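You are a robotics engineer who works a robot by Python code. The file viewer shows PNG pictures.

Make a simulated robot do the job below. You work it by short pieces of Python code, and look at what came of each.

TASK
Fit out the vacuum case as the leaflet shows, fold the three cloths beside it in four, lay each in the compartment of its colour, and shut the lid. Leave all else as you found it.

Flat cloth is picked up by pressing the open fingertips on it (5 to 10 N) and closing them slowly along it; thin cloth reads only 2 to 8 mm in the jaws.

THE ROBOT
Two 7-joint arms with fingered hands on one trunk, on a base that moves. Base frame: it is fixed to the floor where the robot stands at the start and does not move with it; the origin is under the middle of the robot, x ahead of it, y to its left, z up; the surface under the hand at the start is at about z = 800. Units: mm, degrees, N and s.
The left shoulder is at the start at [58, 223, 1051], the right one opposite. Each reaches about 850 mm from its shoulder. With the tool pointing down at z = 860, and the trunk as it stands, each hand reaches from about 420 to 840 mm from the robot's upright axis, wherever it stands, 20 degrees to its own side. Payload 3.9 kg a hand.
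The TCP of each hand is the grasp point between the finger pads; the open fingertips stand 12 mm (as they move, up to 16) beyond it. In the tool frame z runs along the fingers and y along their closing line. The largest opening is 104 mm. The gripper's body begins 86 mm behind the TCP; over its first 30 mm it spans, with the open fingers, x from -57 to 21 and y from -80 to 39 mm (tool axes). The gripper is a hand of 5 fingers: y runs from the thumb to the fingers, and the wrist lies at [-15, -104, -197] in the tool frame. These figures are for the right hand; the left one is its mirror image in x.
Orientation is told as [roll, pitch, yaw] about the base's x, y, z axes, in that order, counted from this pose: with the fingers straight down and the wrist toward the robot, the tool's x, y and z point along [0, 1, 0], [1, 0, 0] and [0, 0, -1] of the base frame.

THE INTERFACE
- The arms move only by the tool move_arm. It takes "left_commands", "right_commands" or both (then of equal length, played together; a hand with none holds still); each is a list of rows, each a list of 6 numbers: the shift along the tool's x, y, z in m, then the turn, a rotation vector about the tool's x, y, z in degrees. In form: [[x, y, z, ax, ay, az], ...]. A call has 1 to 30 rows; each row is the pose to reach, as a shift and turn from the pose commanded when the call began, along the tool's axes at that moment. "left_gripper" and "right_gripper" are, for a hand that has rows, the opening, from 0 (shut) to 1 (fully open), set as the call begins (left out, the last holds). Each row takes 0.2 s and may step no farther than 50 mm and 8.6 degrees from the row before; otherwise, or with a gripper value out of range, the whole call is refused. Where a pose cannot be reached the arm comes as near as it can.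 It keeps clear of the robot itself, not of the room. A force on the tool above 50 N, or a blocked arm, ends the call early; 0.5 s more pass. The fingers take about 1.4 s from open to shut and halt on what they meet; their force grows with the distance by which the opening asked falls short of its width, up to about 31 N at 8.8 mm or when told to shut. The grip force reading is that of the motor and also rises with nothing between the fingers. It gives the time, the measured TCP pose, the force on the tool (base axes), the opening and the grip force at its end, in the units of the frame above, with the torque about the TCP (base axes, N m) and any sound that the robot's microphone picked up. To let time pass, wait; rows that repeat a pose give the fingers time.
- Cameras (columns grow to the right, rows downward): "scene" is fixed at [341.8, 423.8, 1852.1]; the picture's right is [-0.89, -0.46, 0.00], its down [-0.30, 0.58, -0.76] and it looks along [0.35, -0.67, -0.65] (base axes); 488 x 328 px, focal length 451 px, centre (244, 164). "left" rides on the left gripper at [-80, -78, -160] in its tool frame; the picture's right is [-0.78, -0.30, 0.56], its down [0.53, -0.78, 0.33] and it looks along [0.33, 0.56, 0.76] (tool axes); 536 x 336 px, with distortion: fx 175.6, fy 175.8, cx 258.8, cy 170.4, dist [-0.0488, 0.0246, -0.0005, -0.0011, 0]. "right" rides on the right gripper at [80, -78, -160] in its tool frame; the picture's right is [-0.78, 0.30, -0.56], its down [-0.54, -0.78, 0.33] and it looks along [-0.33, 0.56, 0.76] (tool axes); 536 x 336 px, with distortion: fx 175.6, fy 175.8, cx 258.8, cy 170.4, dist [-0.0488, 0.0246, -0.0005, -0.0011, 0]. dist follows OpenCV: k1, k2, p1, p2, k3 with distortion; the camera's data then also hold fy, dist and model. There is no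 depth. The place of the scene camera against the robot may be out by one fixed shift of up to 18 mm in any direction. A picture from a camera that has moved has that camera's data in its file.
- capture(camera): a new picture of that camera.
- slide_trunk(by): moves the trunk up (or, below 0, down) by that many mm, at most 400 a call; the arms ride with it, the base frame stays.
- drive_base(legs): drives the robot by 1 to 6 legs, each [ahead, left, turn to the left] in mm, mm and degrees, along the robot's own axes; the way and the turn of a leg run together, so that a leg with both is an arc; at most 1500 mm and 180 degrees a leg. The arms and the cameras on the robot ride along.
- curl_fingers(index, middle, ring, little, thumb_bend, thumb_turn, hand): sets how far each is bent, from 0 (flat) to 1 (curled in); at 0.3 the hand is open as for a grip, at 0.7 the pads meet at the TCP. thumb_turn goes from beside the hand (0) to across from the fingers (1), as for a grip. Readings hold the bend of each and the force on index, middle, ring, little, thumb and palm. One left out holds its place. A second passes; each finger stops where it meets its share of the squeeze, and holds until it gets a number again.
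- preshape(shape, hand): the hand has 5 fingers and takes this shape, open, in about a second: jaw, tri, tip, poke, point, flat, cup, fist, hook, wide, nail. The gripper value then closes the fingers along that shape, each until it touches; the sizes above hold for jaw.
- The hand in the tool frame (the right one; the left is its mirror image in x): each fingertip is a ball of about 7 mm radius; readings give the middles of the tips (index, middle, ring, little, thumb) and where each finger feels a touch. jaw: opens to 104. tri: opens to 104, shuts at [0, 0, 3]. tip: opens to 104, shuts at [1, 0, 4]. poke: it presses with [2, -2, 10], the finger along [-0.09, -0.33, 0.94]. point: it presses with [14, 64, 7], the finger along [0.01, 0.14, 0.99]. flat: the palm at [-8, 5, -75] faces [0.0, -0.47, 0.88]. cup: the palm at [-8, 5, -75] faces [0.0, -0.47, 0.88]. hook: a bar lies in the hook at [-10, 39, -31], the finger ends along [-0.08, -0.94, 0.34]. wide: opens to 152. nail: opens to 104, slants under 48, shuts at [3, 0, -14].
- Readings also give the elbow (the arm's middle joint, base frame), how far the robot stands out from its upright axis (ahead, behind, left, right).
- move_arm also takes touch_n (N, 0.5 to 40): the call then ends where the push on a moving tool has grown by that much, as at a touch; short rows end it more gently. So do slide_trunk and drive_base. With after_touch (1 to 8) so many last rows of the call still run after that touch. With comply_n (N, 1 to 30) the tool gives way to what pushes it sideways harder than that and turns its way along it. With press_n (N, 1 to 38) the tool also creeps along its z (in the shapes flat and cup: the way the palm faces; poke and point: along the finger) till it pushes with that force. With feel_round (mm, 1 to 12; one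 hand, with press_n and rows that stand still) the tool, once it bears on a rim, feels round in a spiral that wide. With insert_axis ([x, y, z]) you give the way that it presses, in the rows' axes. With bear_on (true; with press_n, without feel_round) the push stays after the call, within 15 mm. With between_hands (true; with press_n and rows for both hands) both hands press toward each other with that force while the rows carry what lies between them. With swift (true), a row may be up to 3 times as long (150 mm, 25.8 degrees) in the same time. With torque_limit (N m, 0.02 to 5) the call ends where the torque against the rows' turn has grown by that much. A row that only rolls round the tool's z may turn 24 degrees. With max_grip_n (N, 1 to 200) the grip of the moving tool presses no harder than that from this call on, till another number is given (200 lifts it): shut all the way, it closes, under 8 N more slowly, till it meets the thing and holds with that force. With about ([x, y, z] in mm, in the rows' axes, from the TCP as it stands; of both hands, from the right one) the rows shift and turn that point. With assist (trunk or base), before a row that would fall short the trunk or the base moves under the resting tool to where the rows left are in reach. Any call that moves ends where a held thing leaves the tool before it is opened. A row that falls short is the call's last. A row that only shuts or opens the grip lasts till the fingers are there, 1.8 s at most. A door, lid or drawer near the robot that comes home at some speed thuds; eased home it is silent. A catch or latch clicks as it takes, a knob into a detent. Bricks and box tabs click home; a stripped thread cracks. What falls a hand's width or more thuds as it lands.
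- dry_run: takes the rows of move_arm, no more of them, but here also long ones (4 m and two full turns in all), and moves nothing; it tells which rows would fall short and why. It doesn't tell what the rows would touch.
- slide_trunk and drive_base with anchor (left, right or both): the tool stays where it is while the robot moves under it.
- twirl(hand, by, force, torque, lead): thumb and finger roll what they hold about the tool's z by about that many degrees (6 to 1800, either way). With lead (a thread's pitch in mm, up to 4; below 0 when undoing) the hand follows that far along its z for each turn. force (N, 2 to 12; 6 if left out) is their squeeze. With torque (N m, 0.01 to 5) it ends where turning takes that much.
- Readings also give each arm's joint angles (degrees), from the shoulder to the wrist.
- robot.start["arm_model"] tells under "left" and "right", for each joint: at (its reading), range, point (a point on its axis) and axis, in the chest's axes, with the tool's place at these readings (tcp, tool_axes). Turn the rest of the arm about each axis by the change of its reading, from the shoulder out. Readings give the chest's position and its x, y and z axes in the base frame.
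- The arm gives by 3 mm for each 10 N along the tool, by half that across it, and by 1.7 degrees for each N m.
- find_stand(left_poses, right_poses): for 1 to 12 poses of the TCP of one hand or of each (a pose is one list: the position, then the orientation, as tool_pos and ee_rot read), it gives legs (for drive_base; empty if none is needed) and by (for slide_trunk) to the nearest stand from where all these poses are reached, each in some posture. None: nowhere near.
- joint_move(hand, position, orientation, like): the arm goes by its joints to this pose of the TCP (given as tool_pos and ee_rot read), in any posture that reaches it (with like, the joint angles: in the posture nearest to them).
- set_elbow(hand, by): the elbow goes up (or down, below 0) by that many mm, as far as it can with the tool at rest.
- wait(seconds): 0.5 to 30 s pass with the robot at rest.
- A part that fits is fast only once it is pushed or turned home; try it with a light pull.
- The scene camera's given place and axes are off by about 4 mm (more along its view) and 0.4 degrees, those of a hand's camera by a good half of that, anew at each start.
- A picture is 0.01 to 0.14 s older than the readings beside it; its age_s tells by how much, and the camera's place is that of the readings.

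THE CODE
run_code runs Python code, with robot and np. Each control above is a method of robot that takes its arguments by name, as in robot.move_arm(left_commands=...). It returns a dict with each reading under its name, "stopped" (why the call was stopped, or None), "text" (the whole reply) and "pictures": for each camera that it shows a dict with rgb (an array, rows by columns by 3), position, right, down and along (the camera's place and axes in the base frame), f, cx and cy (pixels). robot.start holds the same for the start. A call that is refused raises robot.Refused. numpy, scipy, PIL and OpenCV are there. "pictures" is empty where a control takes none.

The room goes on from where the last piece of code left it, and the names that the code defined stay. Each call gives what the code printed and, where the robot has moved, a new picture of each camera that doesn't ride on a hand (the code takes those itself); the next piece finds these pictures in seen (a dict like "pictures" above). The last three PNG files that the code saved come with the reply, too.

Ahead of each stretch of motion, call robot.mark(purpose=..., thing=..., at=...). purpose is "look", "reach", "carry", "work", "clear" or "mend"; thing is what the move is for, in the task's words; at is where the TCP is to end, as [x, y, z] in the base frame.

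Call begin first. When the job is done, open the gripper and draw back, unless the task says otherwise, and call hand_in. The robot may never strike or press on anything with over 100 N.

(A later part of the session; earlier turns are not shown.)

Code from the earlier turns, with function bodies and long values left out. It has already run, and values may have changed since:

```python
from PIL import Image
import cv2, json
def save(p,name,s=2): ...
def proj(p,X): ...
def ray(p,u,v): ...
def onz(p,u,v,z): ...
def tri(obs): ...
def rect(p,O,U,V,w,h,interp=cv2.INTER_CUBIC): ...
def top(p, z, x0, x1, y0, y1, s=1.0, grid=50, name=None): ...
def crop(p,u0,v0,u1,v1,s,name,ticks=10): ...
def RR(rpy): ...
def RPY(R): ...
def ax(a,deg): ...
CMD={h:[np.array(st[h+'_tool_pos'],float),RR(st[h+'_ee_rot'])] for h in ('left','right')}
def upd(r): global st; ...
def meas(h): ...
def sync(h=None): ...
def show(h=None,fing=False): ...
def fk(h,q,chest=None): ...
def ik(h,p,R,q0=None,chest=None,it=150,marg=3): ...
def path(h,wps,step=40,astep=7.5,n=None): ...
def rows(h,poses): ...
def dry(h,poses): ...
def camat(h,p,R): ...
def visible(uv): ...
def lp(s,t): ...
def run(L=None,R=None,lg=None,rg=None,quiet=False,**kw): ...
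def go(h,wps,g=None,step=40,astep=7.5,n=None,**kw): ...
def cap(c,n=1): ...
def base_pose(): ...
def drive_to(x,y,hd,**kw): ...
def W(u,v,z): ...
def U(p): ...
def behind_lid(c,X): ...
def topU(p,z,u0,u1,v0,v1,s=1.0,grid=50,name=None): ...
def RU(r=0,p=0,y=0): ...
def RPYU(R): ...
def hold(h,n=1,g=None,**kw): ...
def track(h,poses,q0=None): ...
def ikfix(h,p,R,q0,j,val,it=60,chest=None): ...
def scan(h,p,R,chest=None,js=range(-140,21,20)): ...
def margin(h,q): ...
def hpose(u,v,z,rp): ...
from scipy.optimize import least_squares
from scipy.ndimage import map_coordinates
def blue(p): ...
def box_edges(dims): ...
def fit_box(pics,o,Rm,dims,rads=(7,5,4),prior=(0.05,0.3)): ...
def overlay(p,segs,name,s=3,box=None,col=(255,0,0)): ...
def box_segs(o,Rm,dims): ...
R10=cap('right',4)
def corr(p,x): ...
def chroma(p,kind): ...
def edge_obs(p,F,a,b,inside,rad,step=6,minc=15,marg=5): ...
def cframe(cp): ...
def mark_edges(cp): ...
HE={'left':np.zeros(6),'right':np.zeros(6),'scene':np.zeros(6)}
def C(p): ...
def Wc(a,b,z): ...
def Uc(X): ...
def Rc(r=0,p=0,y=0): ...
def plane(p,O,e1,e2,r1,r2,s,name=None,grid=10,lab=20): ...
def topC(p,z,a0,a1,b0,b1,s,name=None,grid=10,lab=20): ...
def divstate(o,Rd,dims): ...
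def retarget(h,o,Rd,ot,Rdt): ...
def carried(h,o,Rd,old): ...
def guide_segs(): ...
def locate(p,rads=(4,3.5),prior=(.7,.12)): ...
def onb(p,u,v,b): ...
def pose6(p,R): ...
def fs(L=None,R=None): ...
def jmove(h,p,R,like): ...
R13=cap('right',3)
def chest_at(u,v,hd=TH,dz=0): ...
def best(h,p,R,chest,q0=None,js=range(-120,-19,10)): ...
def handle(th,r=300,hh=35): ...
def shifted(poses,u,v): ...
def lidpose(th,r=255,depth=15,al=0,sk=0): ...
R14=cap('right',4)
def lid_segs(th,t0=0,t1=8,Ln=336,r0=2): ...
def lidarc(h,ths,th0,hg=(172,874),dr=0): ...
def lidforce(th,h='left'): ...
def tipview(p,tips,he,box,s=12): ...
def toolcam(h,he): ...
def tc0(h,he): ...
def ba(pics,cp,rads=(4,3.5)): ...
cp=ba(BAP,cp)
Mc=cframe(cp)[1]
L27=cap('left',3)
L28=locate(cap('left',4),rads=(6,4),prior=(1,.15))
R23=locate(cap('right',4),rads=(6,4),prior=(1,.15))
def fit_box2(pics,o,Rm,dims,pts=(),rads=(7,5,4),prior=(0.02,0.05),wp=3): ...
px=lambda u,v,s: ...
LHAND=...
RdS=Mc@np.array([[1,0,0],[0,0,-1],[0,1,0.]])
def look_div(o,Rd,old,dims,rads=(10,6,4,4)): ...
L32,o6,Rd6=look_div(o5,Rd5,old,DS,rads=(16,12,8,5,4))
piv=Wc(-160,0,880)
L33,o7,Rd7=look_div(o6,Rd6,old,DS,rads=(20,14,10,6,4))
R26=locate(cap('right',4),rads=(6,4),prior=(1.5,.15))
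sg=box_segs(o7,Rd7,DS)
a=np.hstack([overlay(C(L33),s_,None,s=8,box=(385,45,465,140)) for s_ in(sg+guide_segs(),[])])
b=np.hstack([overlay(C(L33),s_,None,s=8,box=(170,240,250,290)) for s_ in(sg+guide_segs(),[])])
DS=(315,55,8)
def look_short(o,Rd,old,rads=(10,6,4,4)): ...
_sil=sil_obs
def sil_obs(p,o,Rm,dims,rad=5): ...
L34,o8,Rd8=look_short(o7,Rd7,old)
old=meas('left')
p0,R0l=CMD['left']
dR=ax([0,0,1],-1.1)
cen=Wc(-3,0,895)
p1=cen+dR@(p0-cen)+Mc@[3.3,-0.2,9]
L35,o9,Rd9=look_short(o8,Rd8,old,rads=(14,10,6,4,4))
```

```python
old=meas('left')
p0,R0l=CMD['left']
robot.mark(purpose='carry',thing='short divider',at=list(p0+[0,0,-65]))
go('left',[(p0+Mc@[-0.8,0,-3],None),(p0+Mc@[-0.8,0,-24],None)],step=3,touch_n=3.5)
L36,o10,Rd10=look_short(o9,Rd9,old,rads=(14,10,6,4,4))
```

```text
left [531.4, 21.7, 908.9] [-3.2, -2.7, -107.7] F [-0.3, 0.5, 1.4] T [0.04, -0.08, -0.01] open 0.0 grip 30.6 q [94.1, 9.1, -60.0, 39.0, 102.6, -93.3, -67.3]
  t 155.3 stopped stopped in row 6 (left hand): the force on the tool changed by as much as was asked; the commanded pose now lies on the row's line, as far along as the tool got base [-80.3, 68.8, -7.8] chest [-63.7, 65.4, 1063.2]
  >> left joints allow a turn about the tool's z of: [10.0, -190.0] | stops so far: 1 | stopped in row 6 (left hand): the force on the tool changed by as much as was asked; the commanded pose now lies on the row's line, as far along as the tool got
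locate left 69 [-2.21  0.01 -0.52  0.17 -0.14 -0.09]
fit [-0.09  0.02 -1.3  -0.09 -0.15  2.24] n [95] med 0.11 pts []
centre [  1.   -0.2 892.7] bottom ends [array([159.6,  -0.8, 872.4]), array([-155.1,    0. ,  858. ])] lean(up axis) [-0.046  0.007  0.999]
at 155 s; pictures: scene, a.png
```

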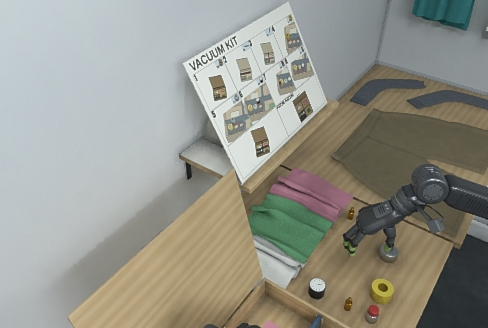

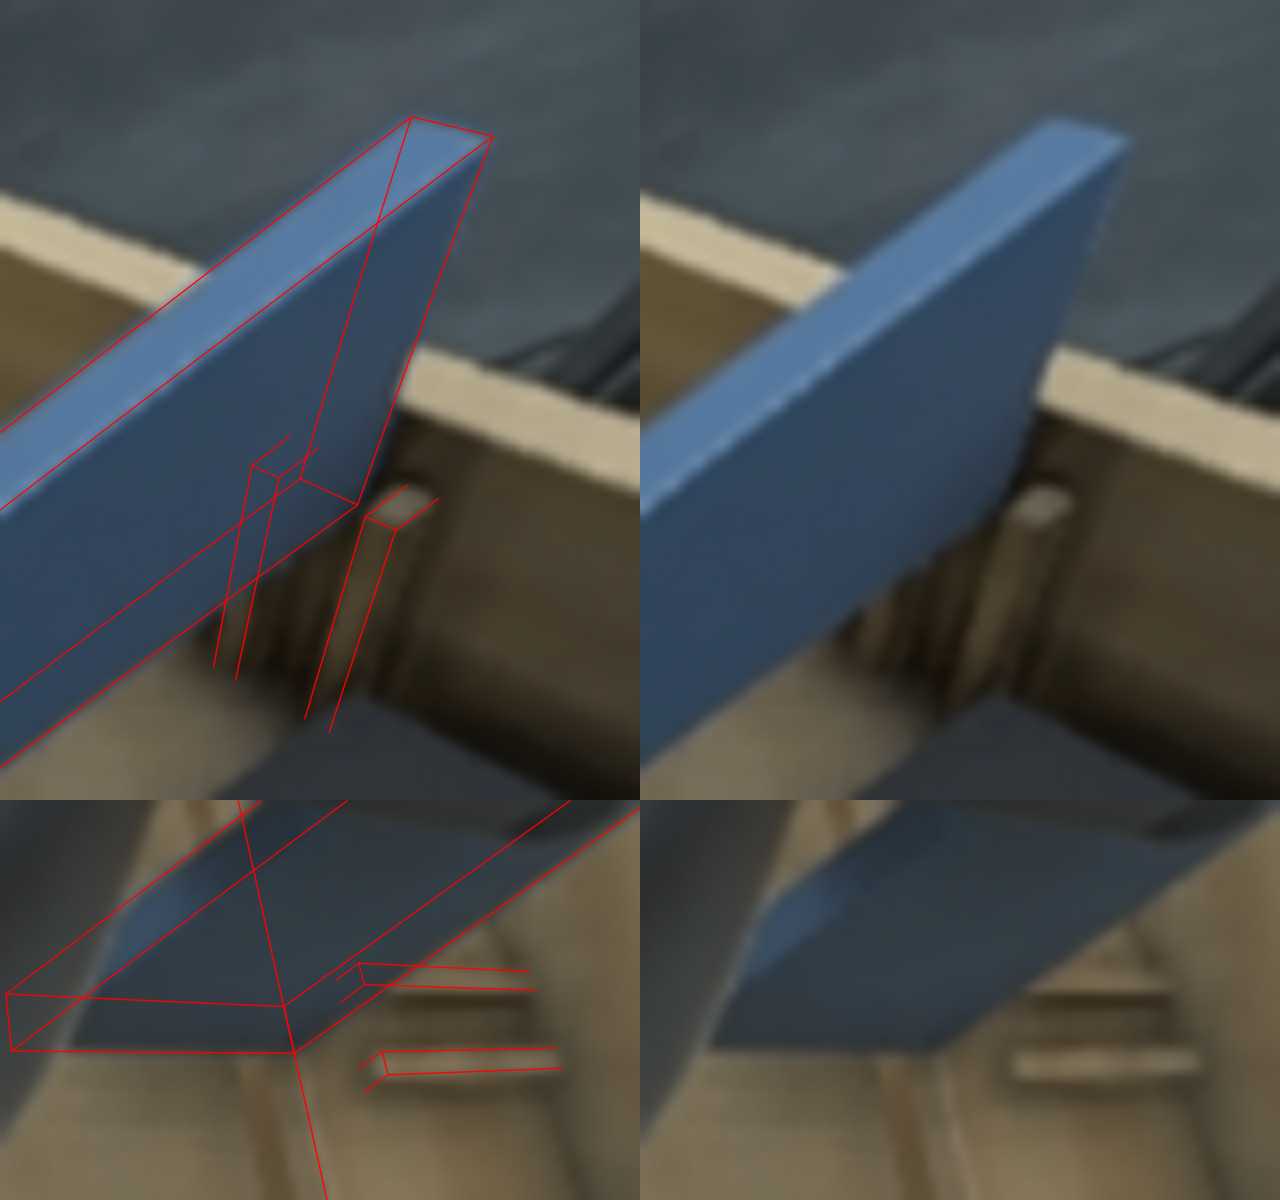

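```python
old=meas('left')
p0,R0l=CMD['left']
robot.mark(purpose='mend',thing='short divider',at=list(p0+Mc@[-2.4,0,1]))
go('left',[(p0+Mc@[-2.4,0.2,1],None)],n=3)
L37,o11,Rd11=look_short(o10,Rd10,old,rads=(14,10,6,4,4))
```

```text
left [528.7, 22.2, 909.4] [-3.4, -2.8, -107.7] F [-0.6, 1.1, -0.2] T [0.0, -0.04, 0.0] open 0.0 grip 30.9 q [93.8, 9.6, -59.8, 40.3, 102.6, -93.2, -66.5]
  t 156.3 stopped None base [-80.3, 68.8, -7.8] chest [-63.5, 65.3, 1063.2]
  >> left joints allow a turn about the tool's z of: [10.0, -190.0] | stops so far: 1
locate left 64 [-1.71  0.68  0.36  0.06 -0.03 -0.01]
fit [ 0.18 -0.09 -0.1  -0.2  -0.11 -0.03] n [97] med 0.09 pts []
centre [ -1.6  -0.2 893.2] bottom ends [array([156.9,  -1.2, 872.3]), array([-157.8,    0.3,  859.2])] lean(up axis) [-0.041  0.012  0.999]
at 156 s; pictures: scene, a.png
```

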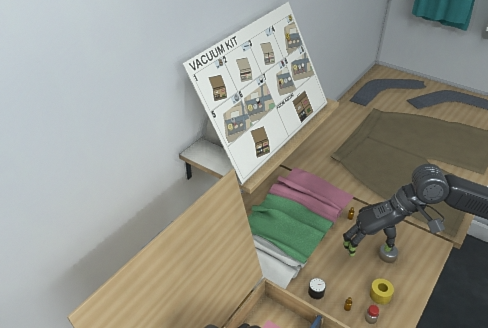

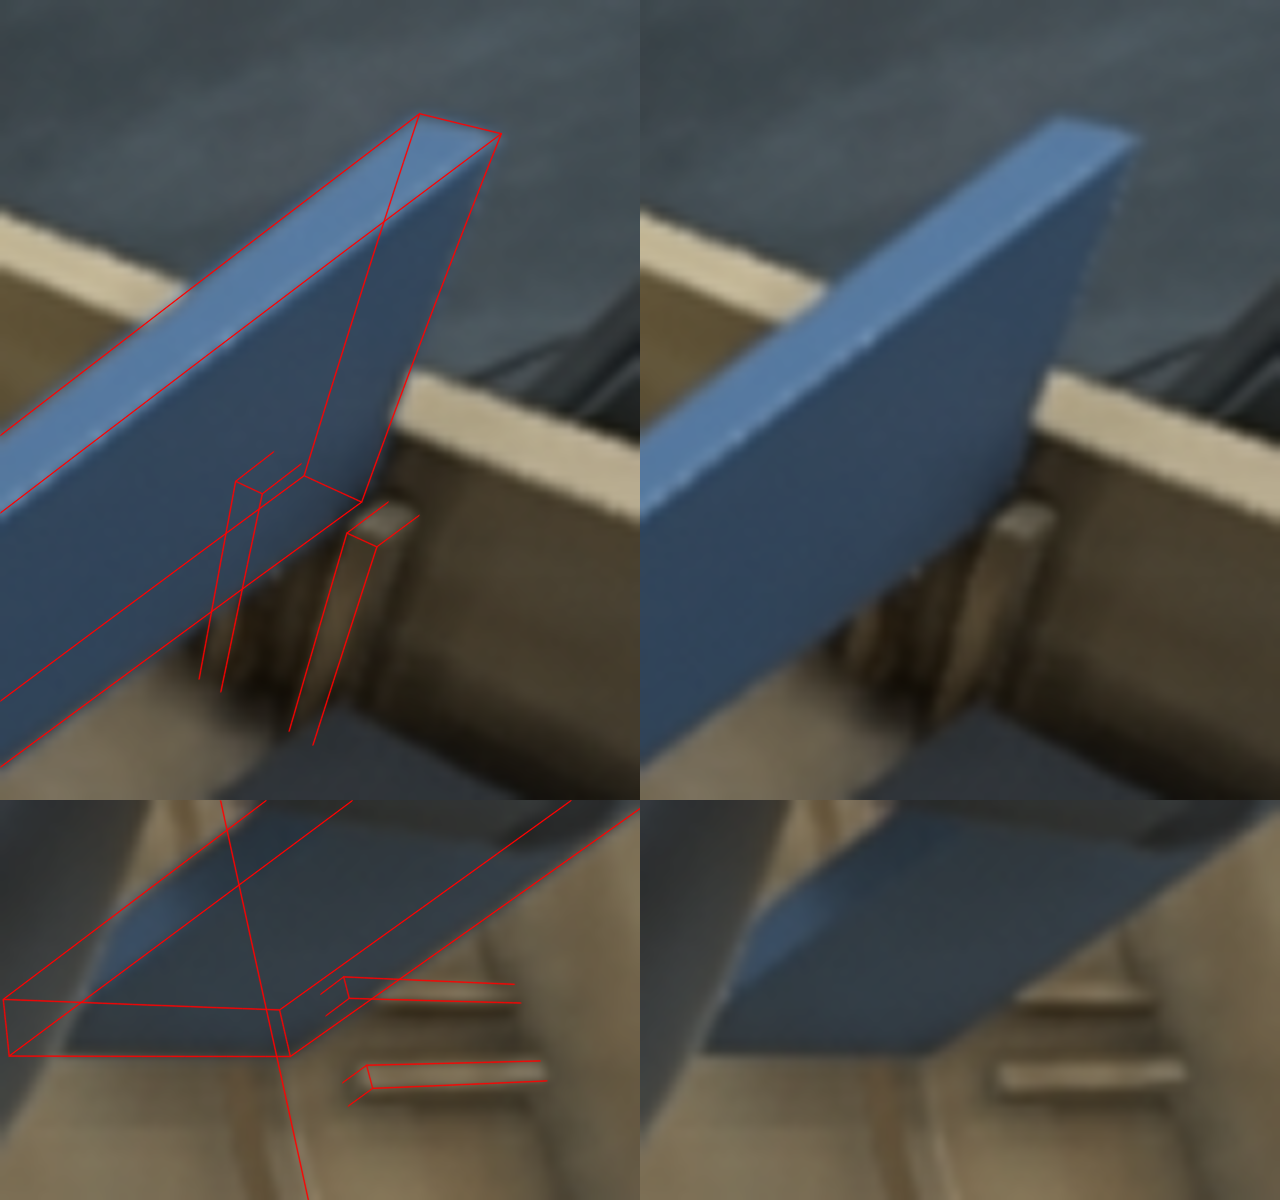

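```python
old=meas('left')
tg=retarget('left',o11,Rd11,Wc(-0.5,0,859.5+27.5),RdS)
robot.mark(purpose='carry',thing='short divider',at=list(tg[0]+[0,0,-51]))
go('left',[tg,(tg[0]+[0,0,-12],None)],step=3,astep=.7,touch_n=4)
L38,o12,Rd12=look_short(o11,Rd11,old,rads=(14,10,6,4,4))
```

```text
left [529.7, 22.2, 893.1] [-5.9, -2.2, -107.5] F [-4.1, 1.2, 1.6] T [0.0, -0.1, 0.04] open 0.0 grip 31.1 q [93.6, 7.0, -60.3, 34.4, 102.0, -94.5, -68.8]
  t 158.7 stopped stopped in row 8 (left hand): the force on the tool changed by as much as was asked; the commanded pose now lies on the row's line, as far along as the tool got base [-80.3, 68.8, -7.8] chest [-64.3, 65.6, 1062.5]
  >> left joints allow a turn about the tool's z of: [0.0, -190.0] | stops so far: 1 | stopped in row 8 (left hand): the force on the tool changed by as much as was asked; the commanded pose now lies on the row's line, as far along as the tool got
locate left 70 [-0.96 -0.24  0.42  0.15 -0.04 -0.15]
fit [ 0.33  0.05 -3.24 -1.17  0.02  4.72] n [92] med 0.13 pts []
centre [ -0.9   0.3 875.2] bottom ends [array([158.3,  -0.5, 860.8]), array([-155.6,    0.3,  834.8])] lean(up axis) [-0.082  0.015  0.996]
at 159 s; pictures: scene, a.png
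```

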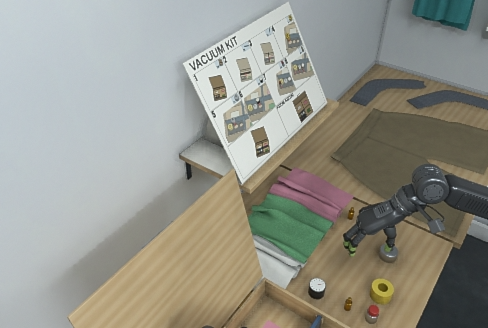

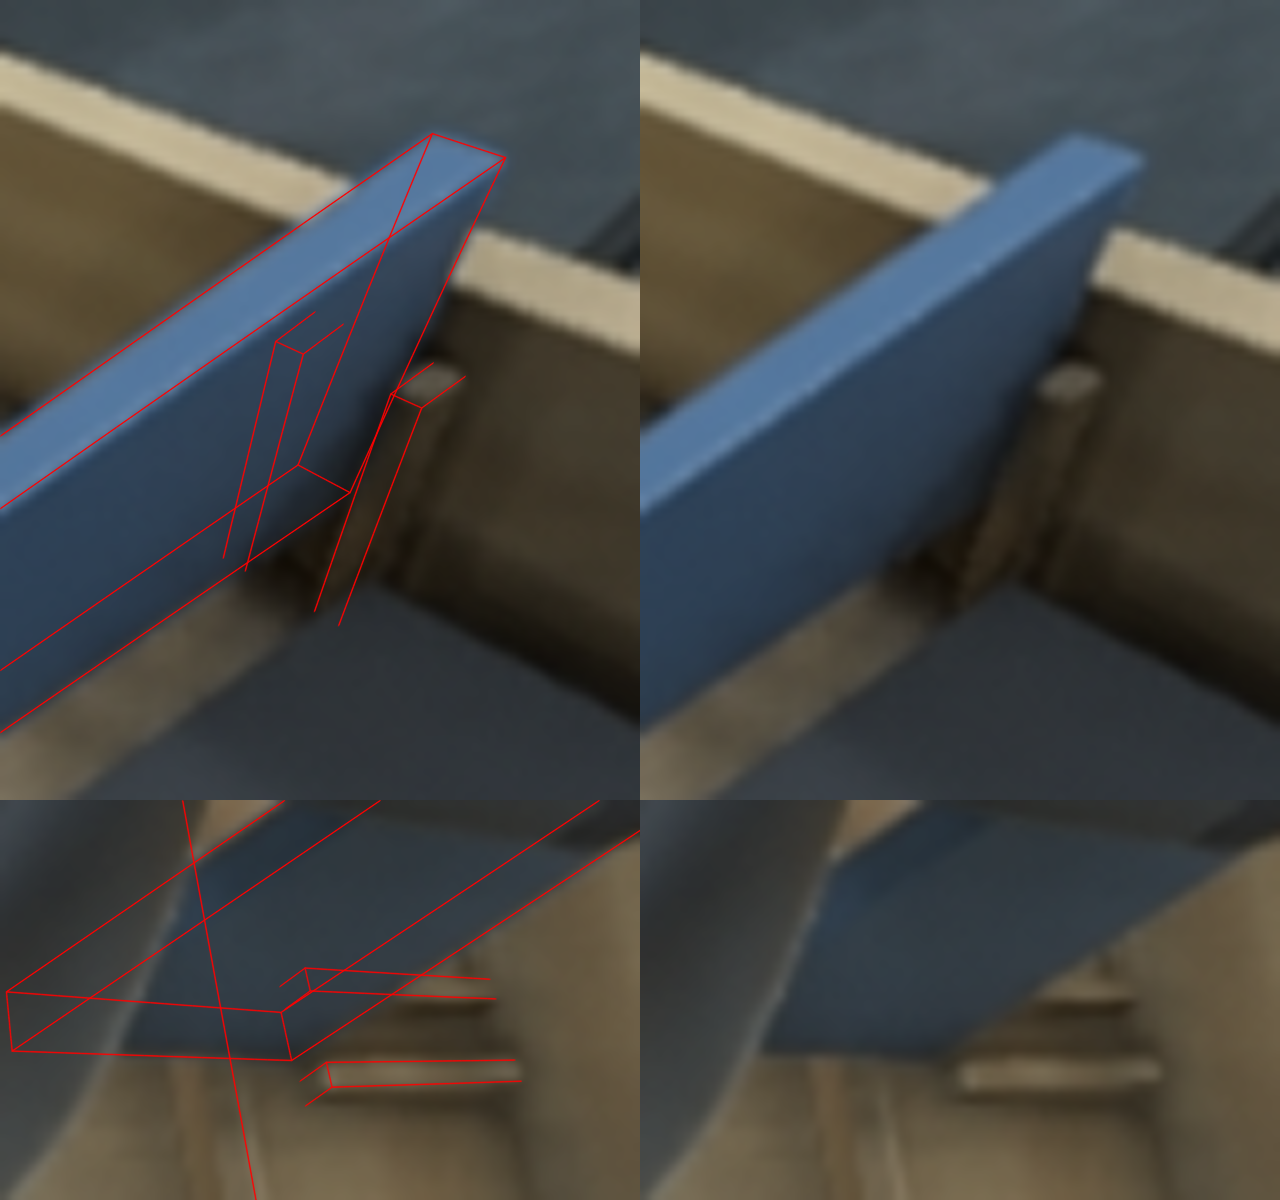

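```python
old=meas('left')
p0,R0l=CMD['left']; piv=Wc(158,0,860); dR=ax(Mc[:,1],2.0)
p1=piv+dR@(p0-piv)+Mc@[-2.6,0.2,0]
robot.mark(purpose='mend',thing='short divider',at=list(p1))
go('left',[(p1,dR@R0l)],n=4)
L39,o13,Rd13=look_short(o12,Rd12,old,rads=(16,12,8,5,4))
```

```text
left [530.5, 21.8, 896.9] [-7.9, -2.6, -107.2] F [0.7, 1.1, 0.0] T [-0.02, -0.11, 0.02] open 0.0 grip 31.2 q [95.0, 4.8, -60.0, 28.9, 102.4, -96.6, -70.2]
  t 159.9 stopped None base [-80.2, 68.8, -7.8] chest [-63.1, 65.4, 1062.3]
  >> left joints allow a turn about the tool's z of: [0.0, -180.0] | stops so far: 1
locate left 68 [-1.57  0.35  0.46  0.11 -0.13 -0.13]
fit [-0.79  0.4  -0.31  0.04 -0.03  0.86] n [95] med 0.16 pts []
centre [ -1.5   0.1 880.1] bottom ends [array([157.4,  -0.1, 862.4]), array([-157. ,   -0.4,  842.9])] lean(up axis) [-0.062  0.015  0.998]
at 160 s; pictures: scene, a.png
```

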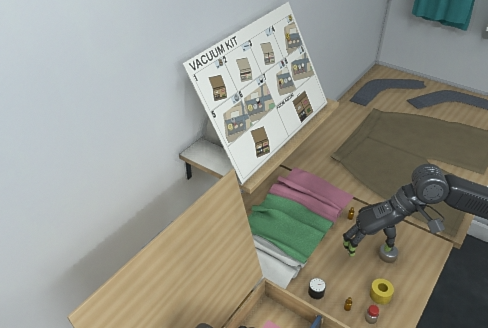

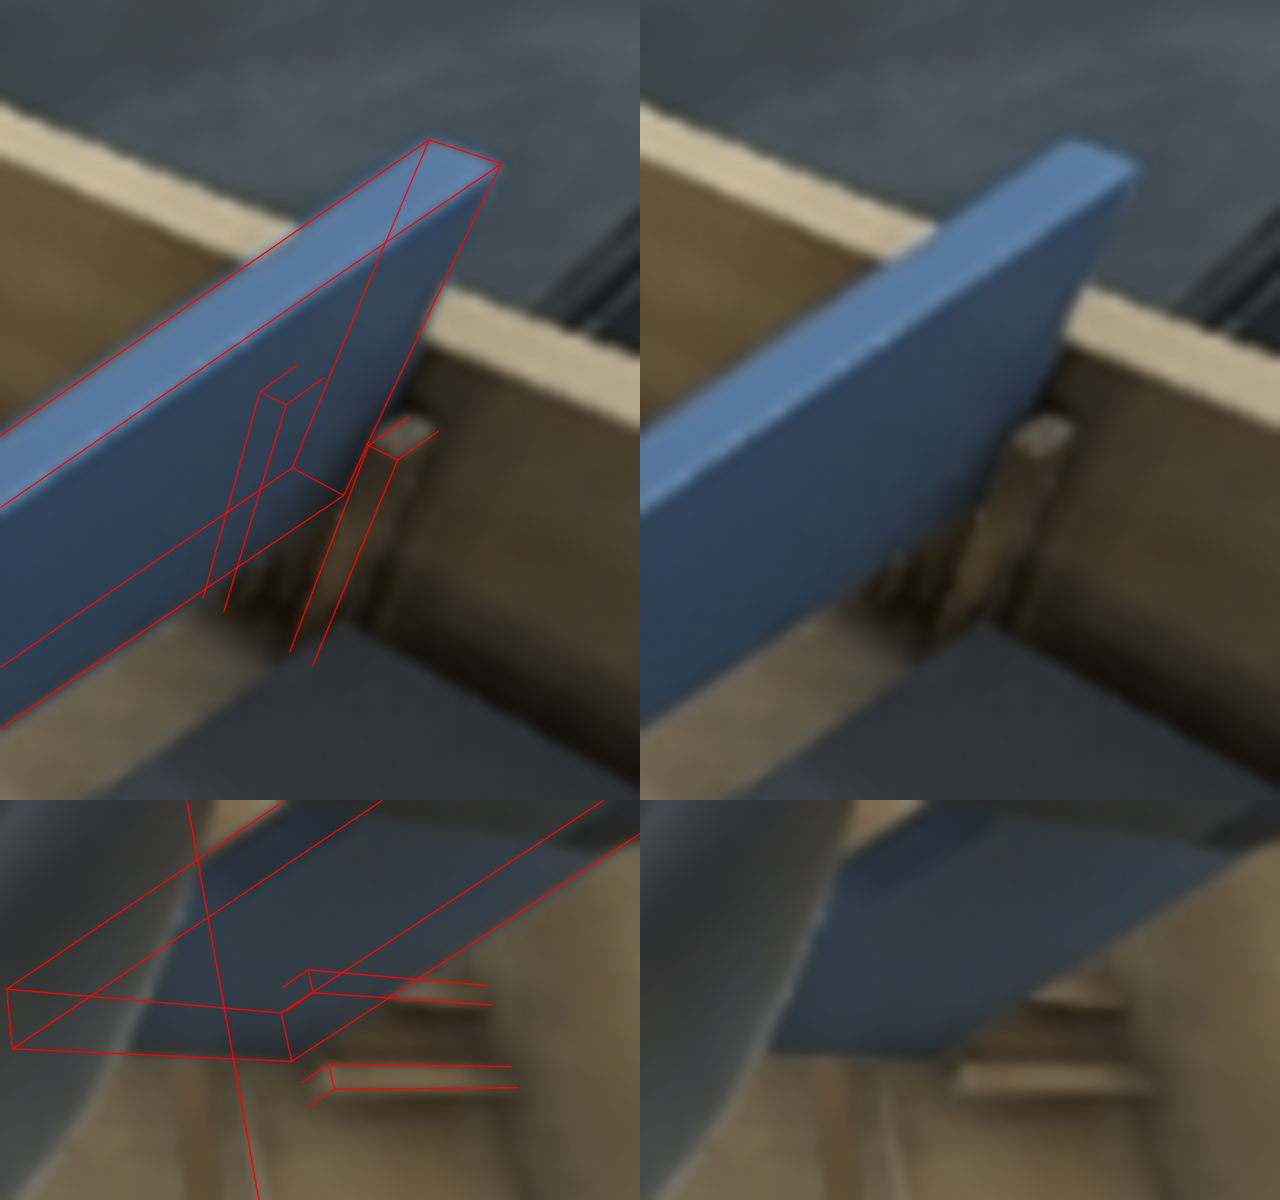

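```python
old=meas('left')
p0,R0l=CMD['left']
go('left',[(p0+Mc@[0,1.7,-0.5],ax([0,0,1],0.6)@R0l)],n=5)
L40,o14,Rd14=look_short(o13,Rd13,old,rads=(16,12,8,5,4))
```

```text
left [529.8, 23.5, 896.8] [-7.7, -2.6, -106.8] F [-0.2, -1.1, -1.0] T [-0.04, -0.06, 0.05] open 0.0 grip 30.8 q [94.5, 5.7, -59.9, 30.7, 102.4, -96.2, -69.2]
  t 161.0 stopped None base [-80.3, 68.8, -7.8] chest [-63.1, 65.4, 1062.3]
  >> left joints allow a turn about the tool's z of: [0.0, -180.0] | stops so far: 1
locate left 70 [-0.65  0.03 -0.29  0.14  0.02 -0.14]
fit [-0.29  0.48  0.68 -0.94  0.1  -1.12] n [90] med 0.19 pts []
centre [ -2.7   1.9 880.5] bottom ends [array([155.8,   2.5, 860.3]), array([-158.8,   -0.5,  845.9])] lean(up axis) [-0.046  0.032  0.998]
at 161 s; pictures: scene, a.png
```

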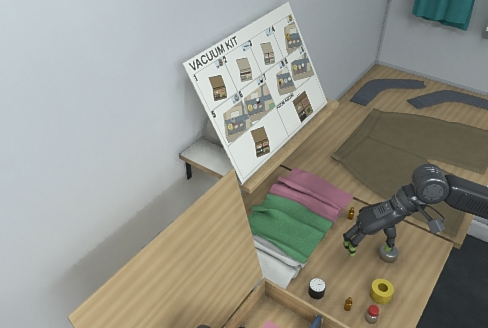

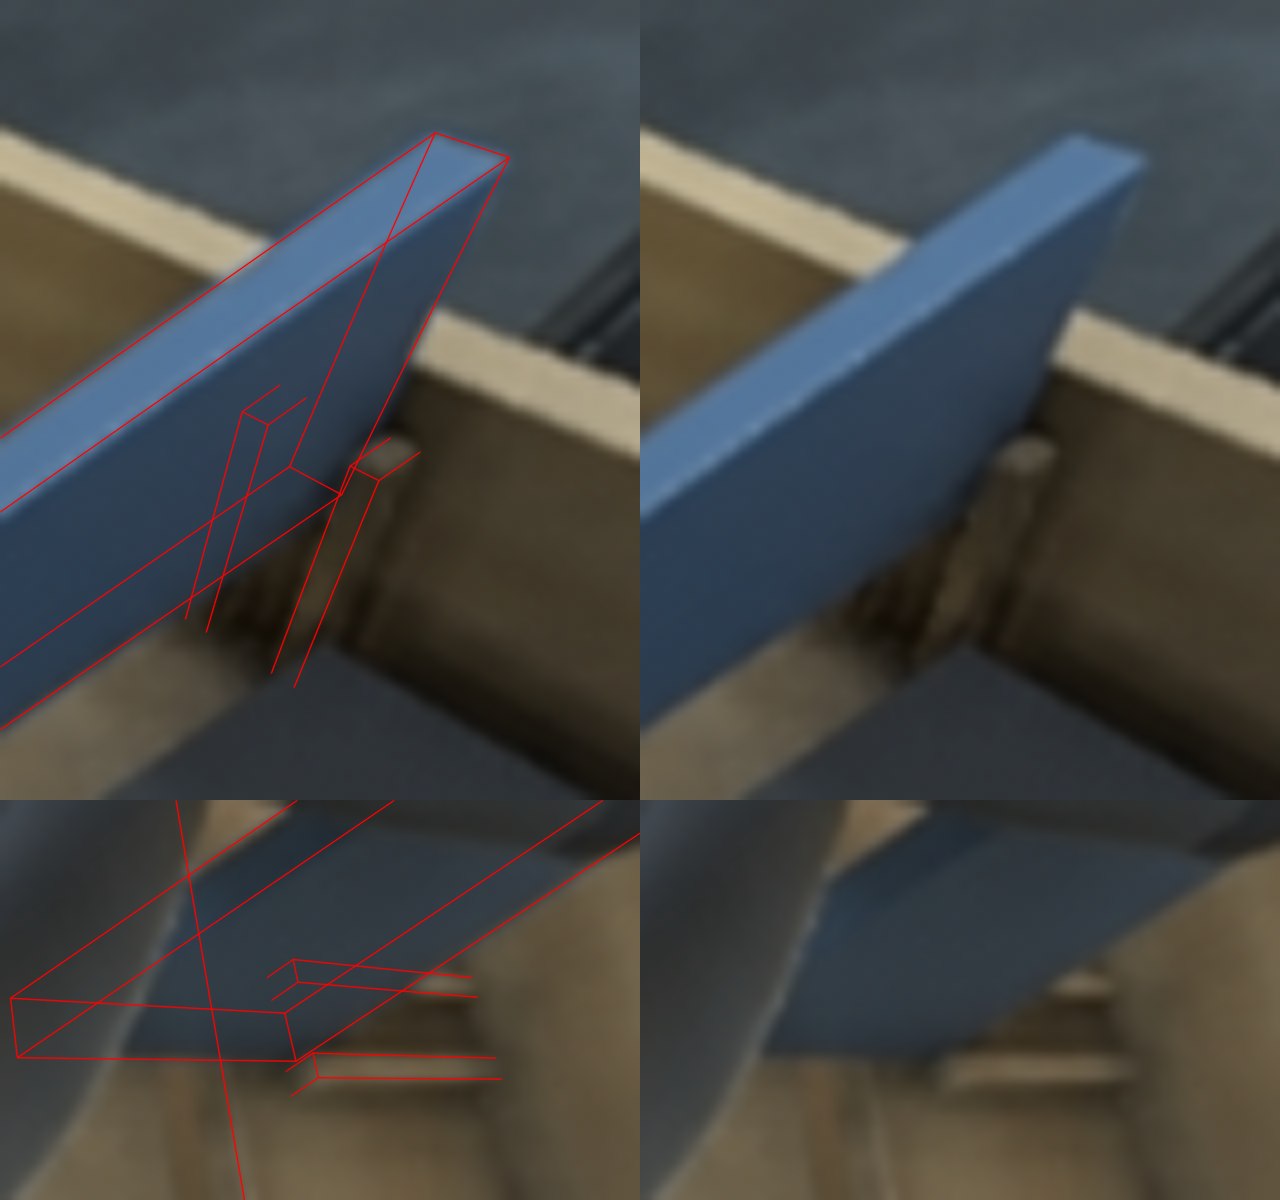

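```python
old=meas('left')
p0,R0l=CMD['left']
robot.mark(purpose='work',thing='short divider',at=list(p0+[0,0,-45]))
go('left',[(p0+Mc@[0.3,-0.8,-5],ax(Mc[:,1],0.8)@R0l)],n=4)
L41,o15,Rd15=look_short(o14,Rd14,old,rads=(16,12,8,5,4))
```

```text
left [529.9, 23.0, 891.4] [-8.6, -2.6, -106.7] F [1.2, -0.8, 0.4] T [-0.06, -0.02, 0.01] open 0.0 grip 31.0 q [94.6, 4.5, -60.0, 28.1, 102.2, -96.6, -70.1]
  t 162.0 stopped None base [-80.3, 68.8, -7.8] chest [-63.0, 65.4, 1062.3]
  >> left joints allow a turn about the tool's z of: [0.0, -180.0] | stops so far: 1
locate left 70 [-1.51 -0.08 -0.4   0.1  -0.04 -0.05]
fit [ 1.47 -0.37  0.58  0.29 -0.53 -0.7 ] n [90] med 0.17 pts []
centre [ -1.3   1.2 876.3] bottom ends [array([156.7,   0.6, 851.7]), array([-158.3,    0.5,  845.9])] lean(up axis) [-0.018  0.024  1.   ]
at 162 s; pictures: scene, a.png
```

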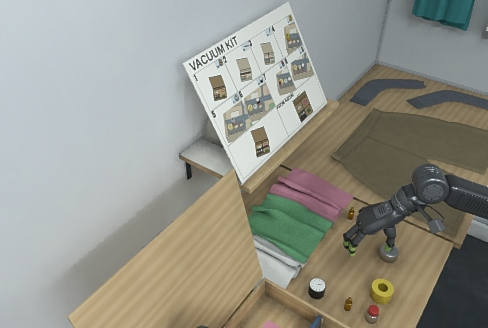

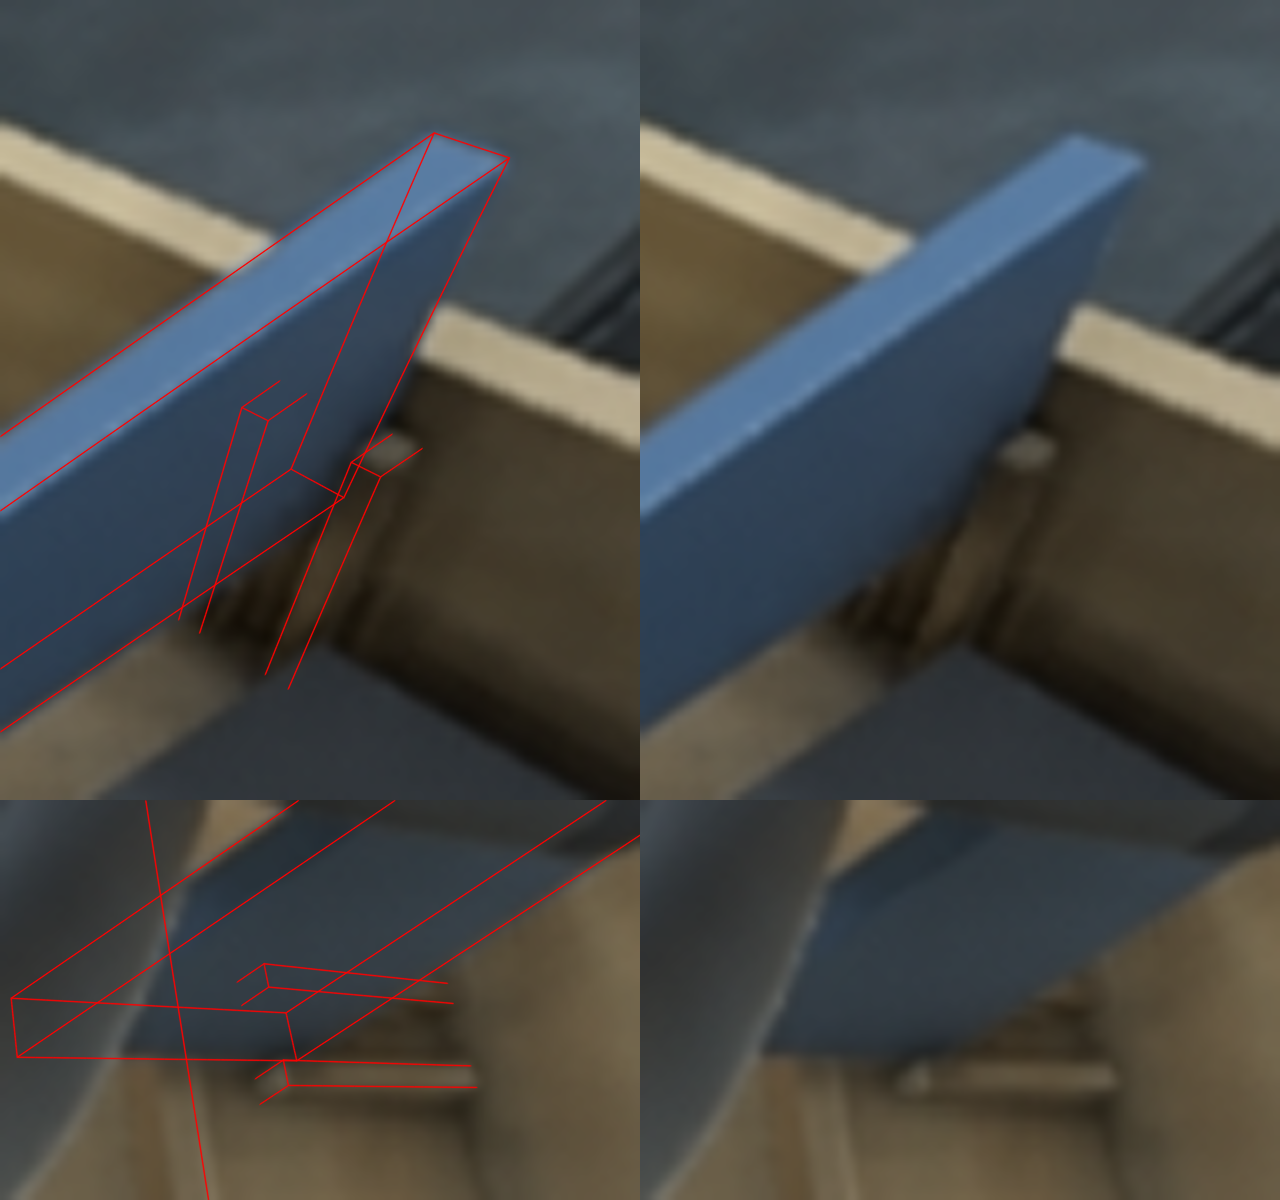

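```python
old=meas('left')
tg=retarget('left',o15,Rd15,Wc(-0.3,0.2,842+27.5),RdS)
robot.mark(purpose='work',thing='short divider',at=list(tg[0]+[0,0,-35]))
go('left',[tg,(tg[0]+[0,0,-44],None)],step=4.5,astep=.6,touch_n=10)
L42=locate(cap('left',4),prior=(1,.15))
o16,Rd16=fit_box2([C(L42)],*carried('left',o15,Rd15,old),DS,rads=(8,5,4)); divstate(o16,Rd16,DS)
save(L42,'a.png',3)
```

```text
left [532.2, 21.2, 850.2] [-9.8, -1.8, -106.8] F [-0.7, 1.0, 1.8] T [0.03, -0.02, -0.06] open 0.0 grip 31.0 q [92.5, 1.3, -60.0, 21.1, 99.7, -95.5, -75.1]
  t 165.3 stopped stopped in row 13 (left hand): the force on the tool changed by as much as was asked; the commanded pose now lies on the row's line, as far along as the tool got base [-80.3, 68.8, -7.8] chest [-64.4, 66.5, 1062.8]
  >> left joints allow a turn about the tool's z of: [0.0, -180.0] | stops so far: 1 | stopped in row 13 (left hand): the force on the tool changed by as much as was asked; the commanded pose now lies on the row's line, as far along as the tool got
locate left 81 [-1.18  0.88 -0.3   0.23 -0.17 -0.02]
fit [-12.3    0.96  -0.75  -1.06   2.83   4.57] n [44] med 0.08 pts []
centre [-11.4  -0.7 835.1] bottom ends [array([147.6,   6.3, 820.1]), array([-166. ,   -9. ,  795.3])] lean(up axis) [-0.08   0.024  0.997]
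at 165 s; pictures: scene, a.png
```

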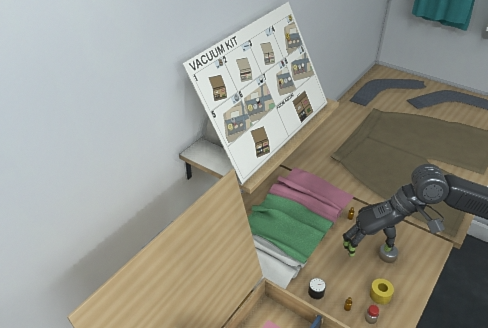

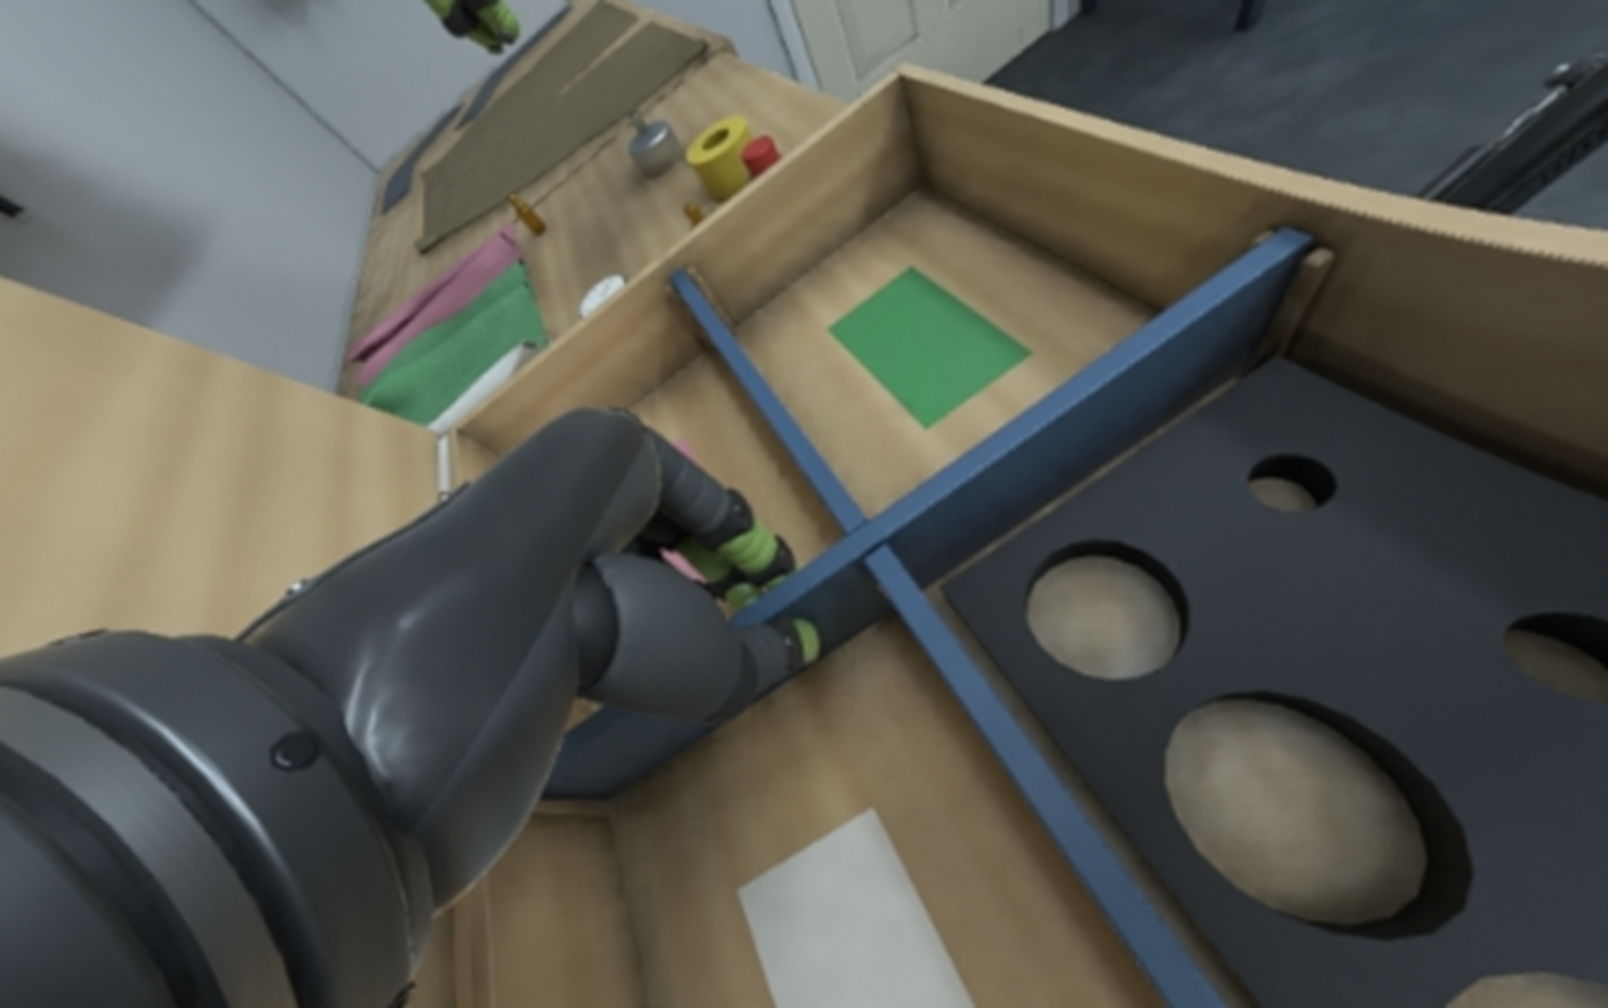

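```python
p0,R0l=CMD['left']
park=(W(545,425,975),RU(-10,0,-55))
robot.mark(purpose='clear',thing='short divider',at=list(park[0]))
ps=[(p0,R0l)]*2+path('left',[(p0+[0,0,60],None,22),(W(535,250,960),RU(-8,0,-80)),park]); print(dry('left',ps).split('\n')[0])
run(L=ps,lg=0.3)
L43=cap('left',4); R27=cap('right',4); S3=cap('scene',4)
def fit_case(pics):
    global cp,Mc
    for p in pics: p['dx']=np.zeros(6)
    for rad in(6,4):
        OB=[]
        for i,p in enumerate(pics):
            pc=C(p); Fs={k:chroma(p,k) for k in('white','pink','green')}
            for j,(k,a,b,c) in enumerate(mark_edges(cp)):
                ob=edge_obs(pc,Fs[k],a,b,c,rad,step=10)
                if len(ob)>=2: OB.append((i,j,*[np.array(x) for x in zip(*ob)]))
        def f(x):
            E=mark_edges(np.r_[x[:4],cp[4:]]); dx=x[4:].reshape(-1,6); cs=[corr(corr(p,HE[p['cam']]),dx[i]) for i,p in enumerate(pics)]
            return np.concatenate([((proj(cs[i],E[j][1]+(E[j][2]-E[j][1])*s[:,None])-uv)*n).sum(1)/.4 for i,j,s,uv,n in OB]+[(dx/[.9,.9,.9,.13,.13,.13]).ravel(),(x[3:4]-807.5)/.7])
        s=least_squares(f,np.r_[cp[:4],np.concatenate([p['dx'] for p in pics])],loss='soft_l1',f_scale=2,max_nfev=15); cp=np.r_[s.x[:4],cp[4:]]
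        for i,p in enumerate(pics): p['dx']=s.x[4+6*i:10+6*i]
    Mc=cframe(cp)[1]; print('cp',cp.round(2)); 
    for p in pics: print('  ',p['cam'],p['dx'].round(2))
fit_case([L27,L28,L33,L42,L43,R23,R26,R27])
save(L43,'a.png',2); topU(C(R27),800,330,620,-560,-160,3.3,name='b.png',grid=20)
```

```text
every row is in reach
left [599.2, 343.3, 975.5] [-10.3, 0.5, -63.2] F [-0.4, 0.4, -0.3] T [-0.02, 0.02, -0.01] open 31.7 grip 0.0 q [103.7, 33.5, -56.1, 23.1, 95.1, -99.1, -57.2]
  t 170.6 stopped None base [-80.3, 68.8, -7.8] chest [-62.5, 66.9, 1062.0]
  >> left joints allow a turn about the tool's z of: [0.0, -150.0] | stops so far: 1
cp [483.55  99.11   0.27 806.18  82.28 109.59  29.91  49.98]
   left [-0.67 -0.02  0.14 -0.01 -0.12 -0.03]
   left [-0.14  0.67 -0.12 -0.02  0.01 -0.05]
   left [-0.32  0.16 -1.23  0.05 -0.03 -0.11]
   left [ 0.21  1.45 -0.68  0.06 -0.1  -0.11]
   left [ 0.09  0.49 -0.5   0.02  0.12  0.02]
   right [ 0.21  1.35 -0.98 -0.07 -0.02  0.04]
   right [ 0.19  1.38 -0.99 -0.06 -0.02  0.05]
   right [ 0.55  1.21  0.36 -0.12  0.06  0.04]
at 171 s; pictures: scene, a.png, b.png
```

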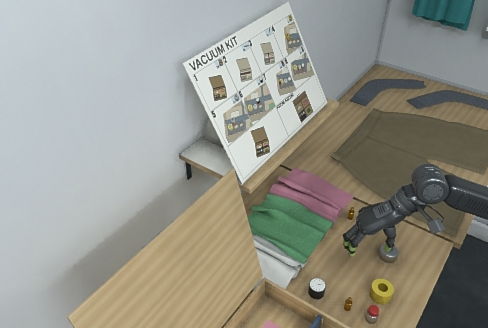

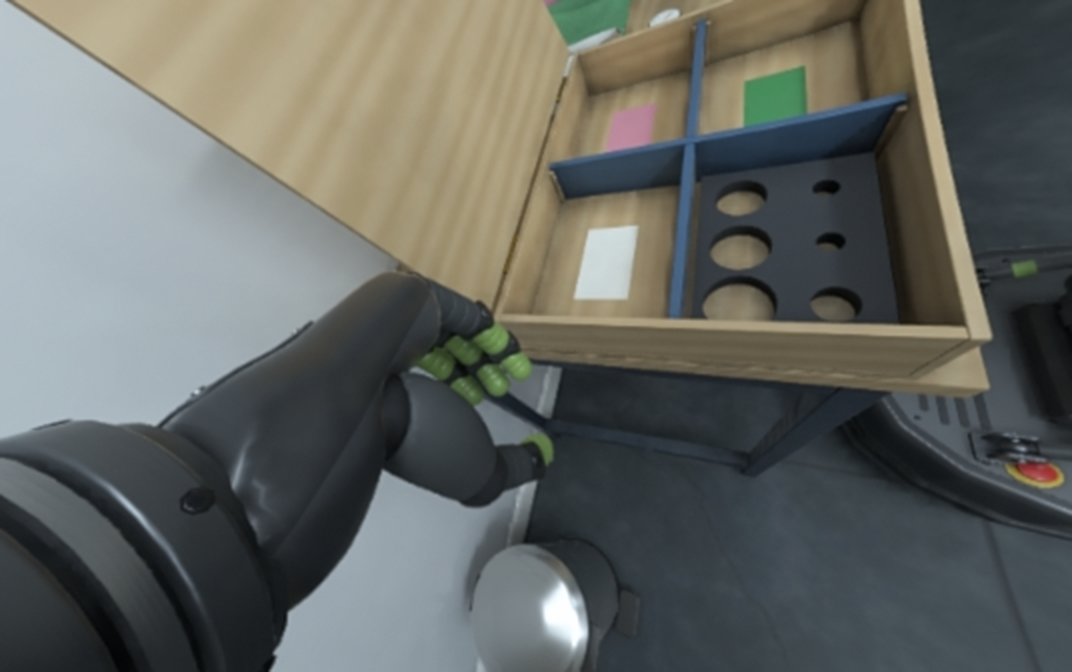

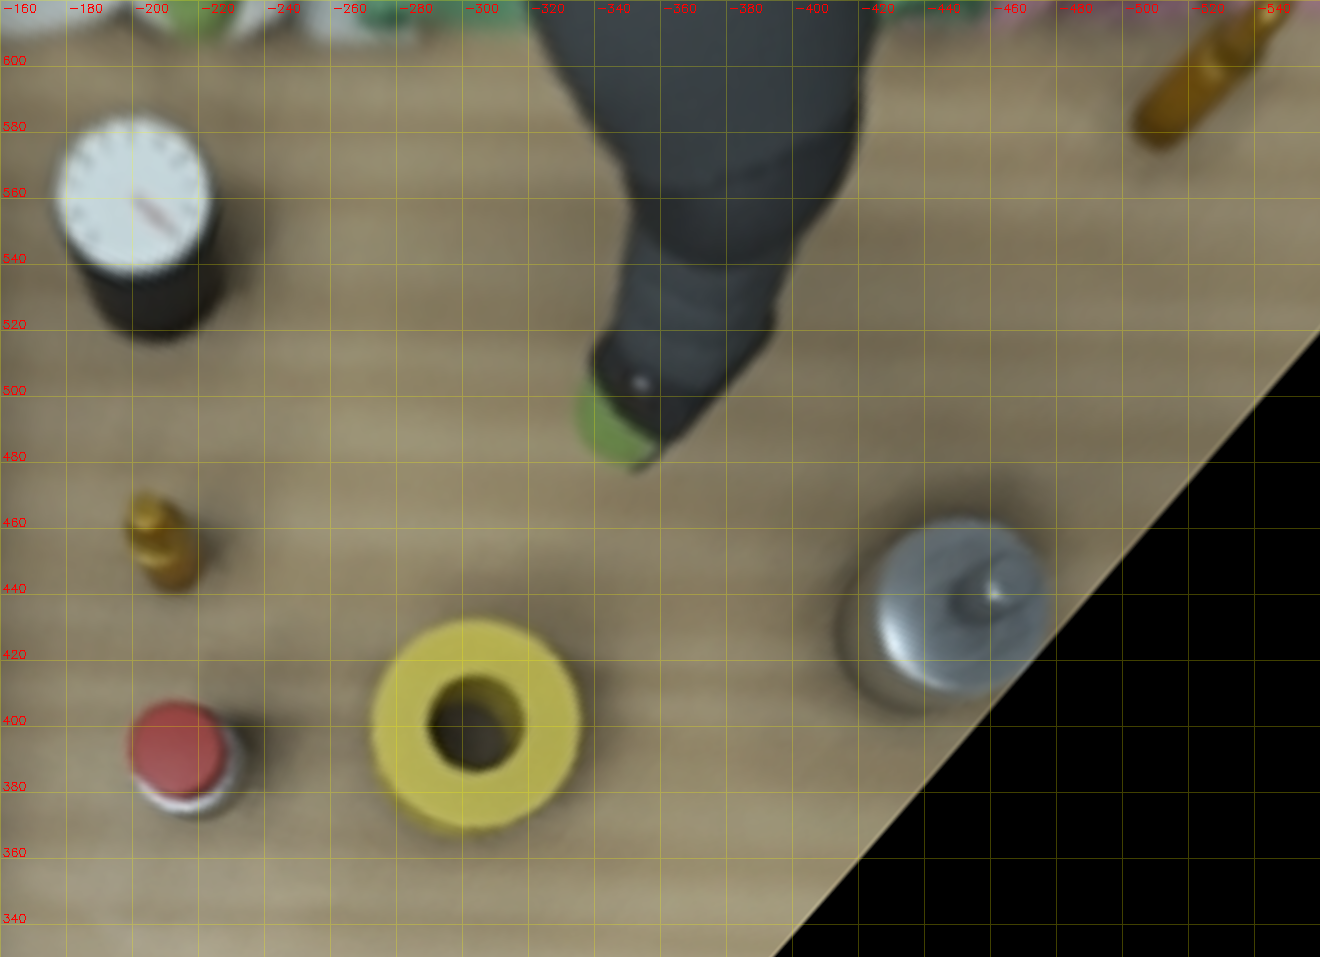

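```python
S3['cam']='scene'
def circ(c,r,n=24): 
    P_=[np.asarray(c)+r*np.array([np.cos(t),np.sin(t),0]) for t in np.linspace(0,2*np.pi,n+1)]; return list(zip(P_[:-1],P_[1:]))
def montage(pics,X,segs,name,half=45,px=260):
    ims=[]
    for p in pics:
        c=C(p); d=np.linalg.norm(X-c['position']); al=(X-c['position'])/d
        rt=np.cross(al,[0,0,1.]); rt/=np.linalg.norm(rt); dn=np.cross(al,rt); s=2*half/px
        im=rect(c,X-rt*half-dn*half,rt*s,dn*s,px,px).copy()
        vc=dict(position=c['position'],right=rt,down=dn,along=al,f=d/s,cx=px/2,cy=px/2)
        for a,b in segs:
            uv=proj(vc,np.array([a,b])); cv2.line(im,tuple((uv[0]*16).round().astype(int)),tuple((uv[1]*16).round().astype(int)),(255,0,0),1,cv2.LINE_AA,4)
        ims.append(im)
    im=np.hstack(ims)
    if name: Image.fromarray(im).save(name)
    return im
PT=dict(yellow=((396,-298),[(27.5,0),(27.5,40),(13,40)]),grey=((427,-437),[(24.5,0),(24.5,22),(6,22),(6,37)]),gauge=((538,-207),[(21.5,0),(21.5,33)]),
        jar=((388,-218),[(15,0),(15,30),(13,32),(13,44)]),b1=((449,-213),[(8.5,0),(8.5,24),(5,28),(5,40)]),b2=((583,-511),[(8.5,0),(8.5,24),(5,28),(5,40)]))
def psegs(k,c=None,z0=800):
    c=W(*PT[k][0],0) if c is None else np.array([c[0],c[1],0]); return sum([circ(c+[0,0,z0+h],r) for r,h in PT[k][1]],[])
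pics=[R27,R10,R13,R14,L42,S3]
Image.fromarray(np.vstack([montage(pics,W(*PT[k][0],820),psegs(k),None,px=230) for k in PT])).save('a.png')
```

```text
at 171 s; pictures: a.png
```

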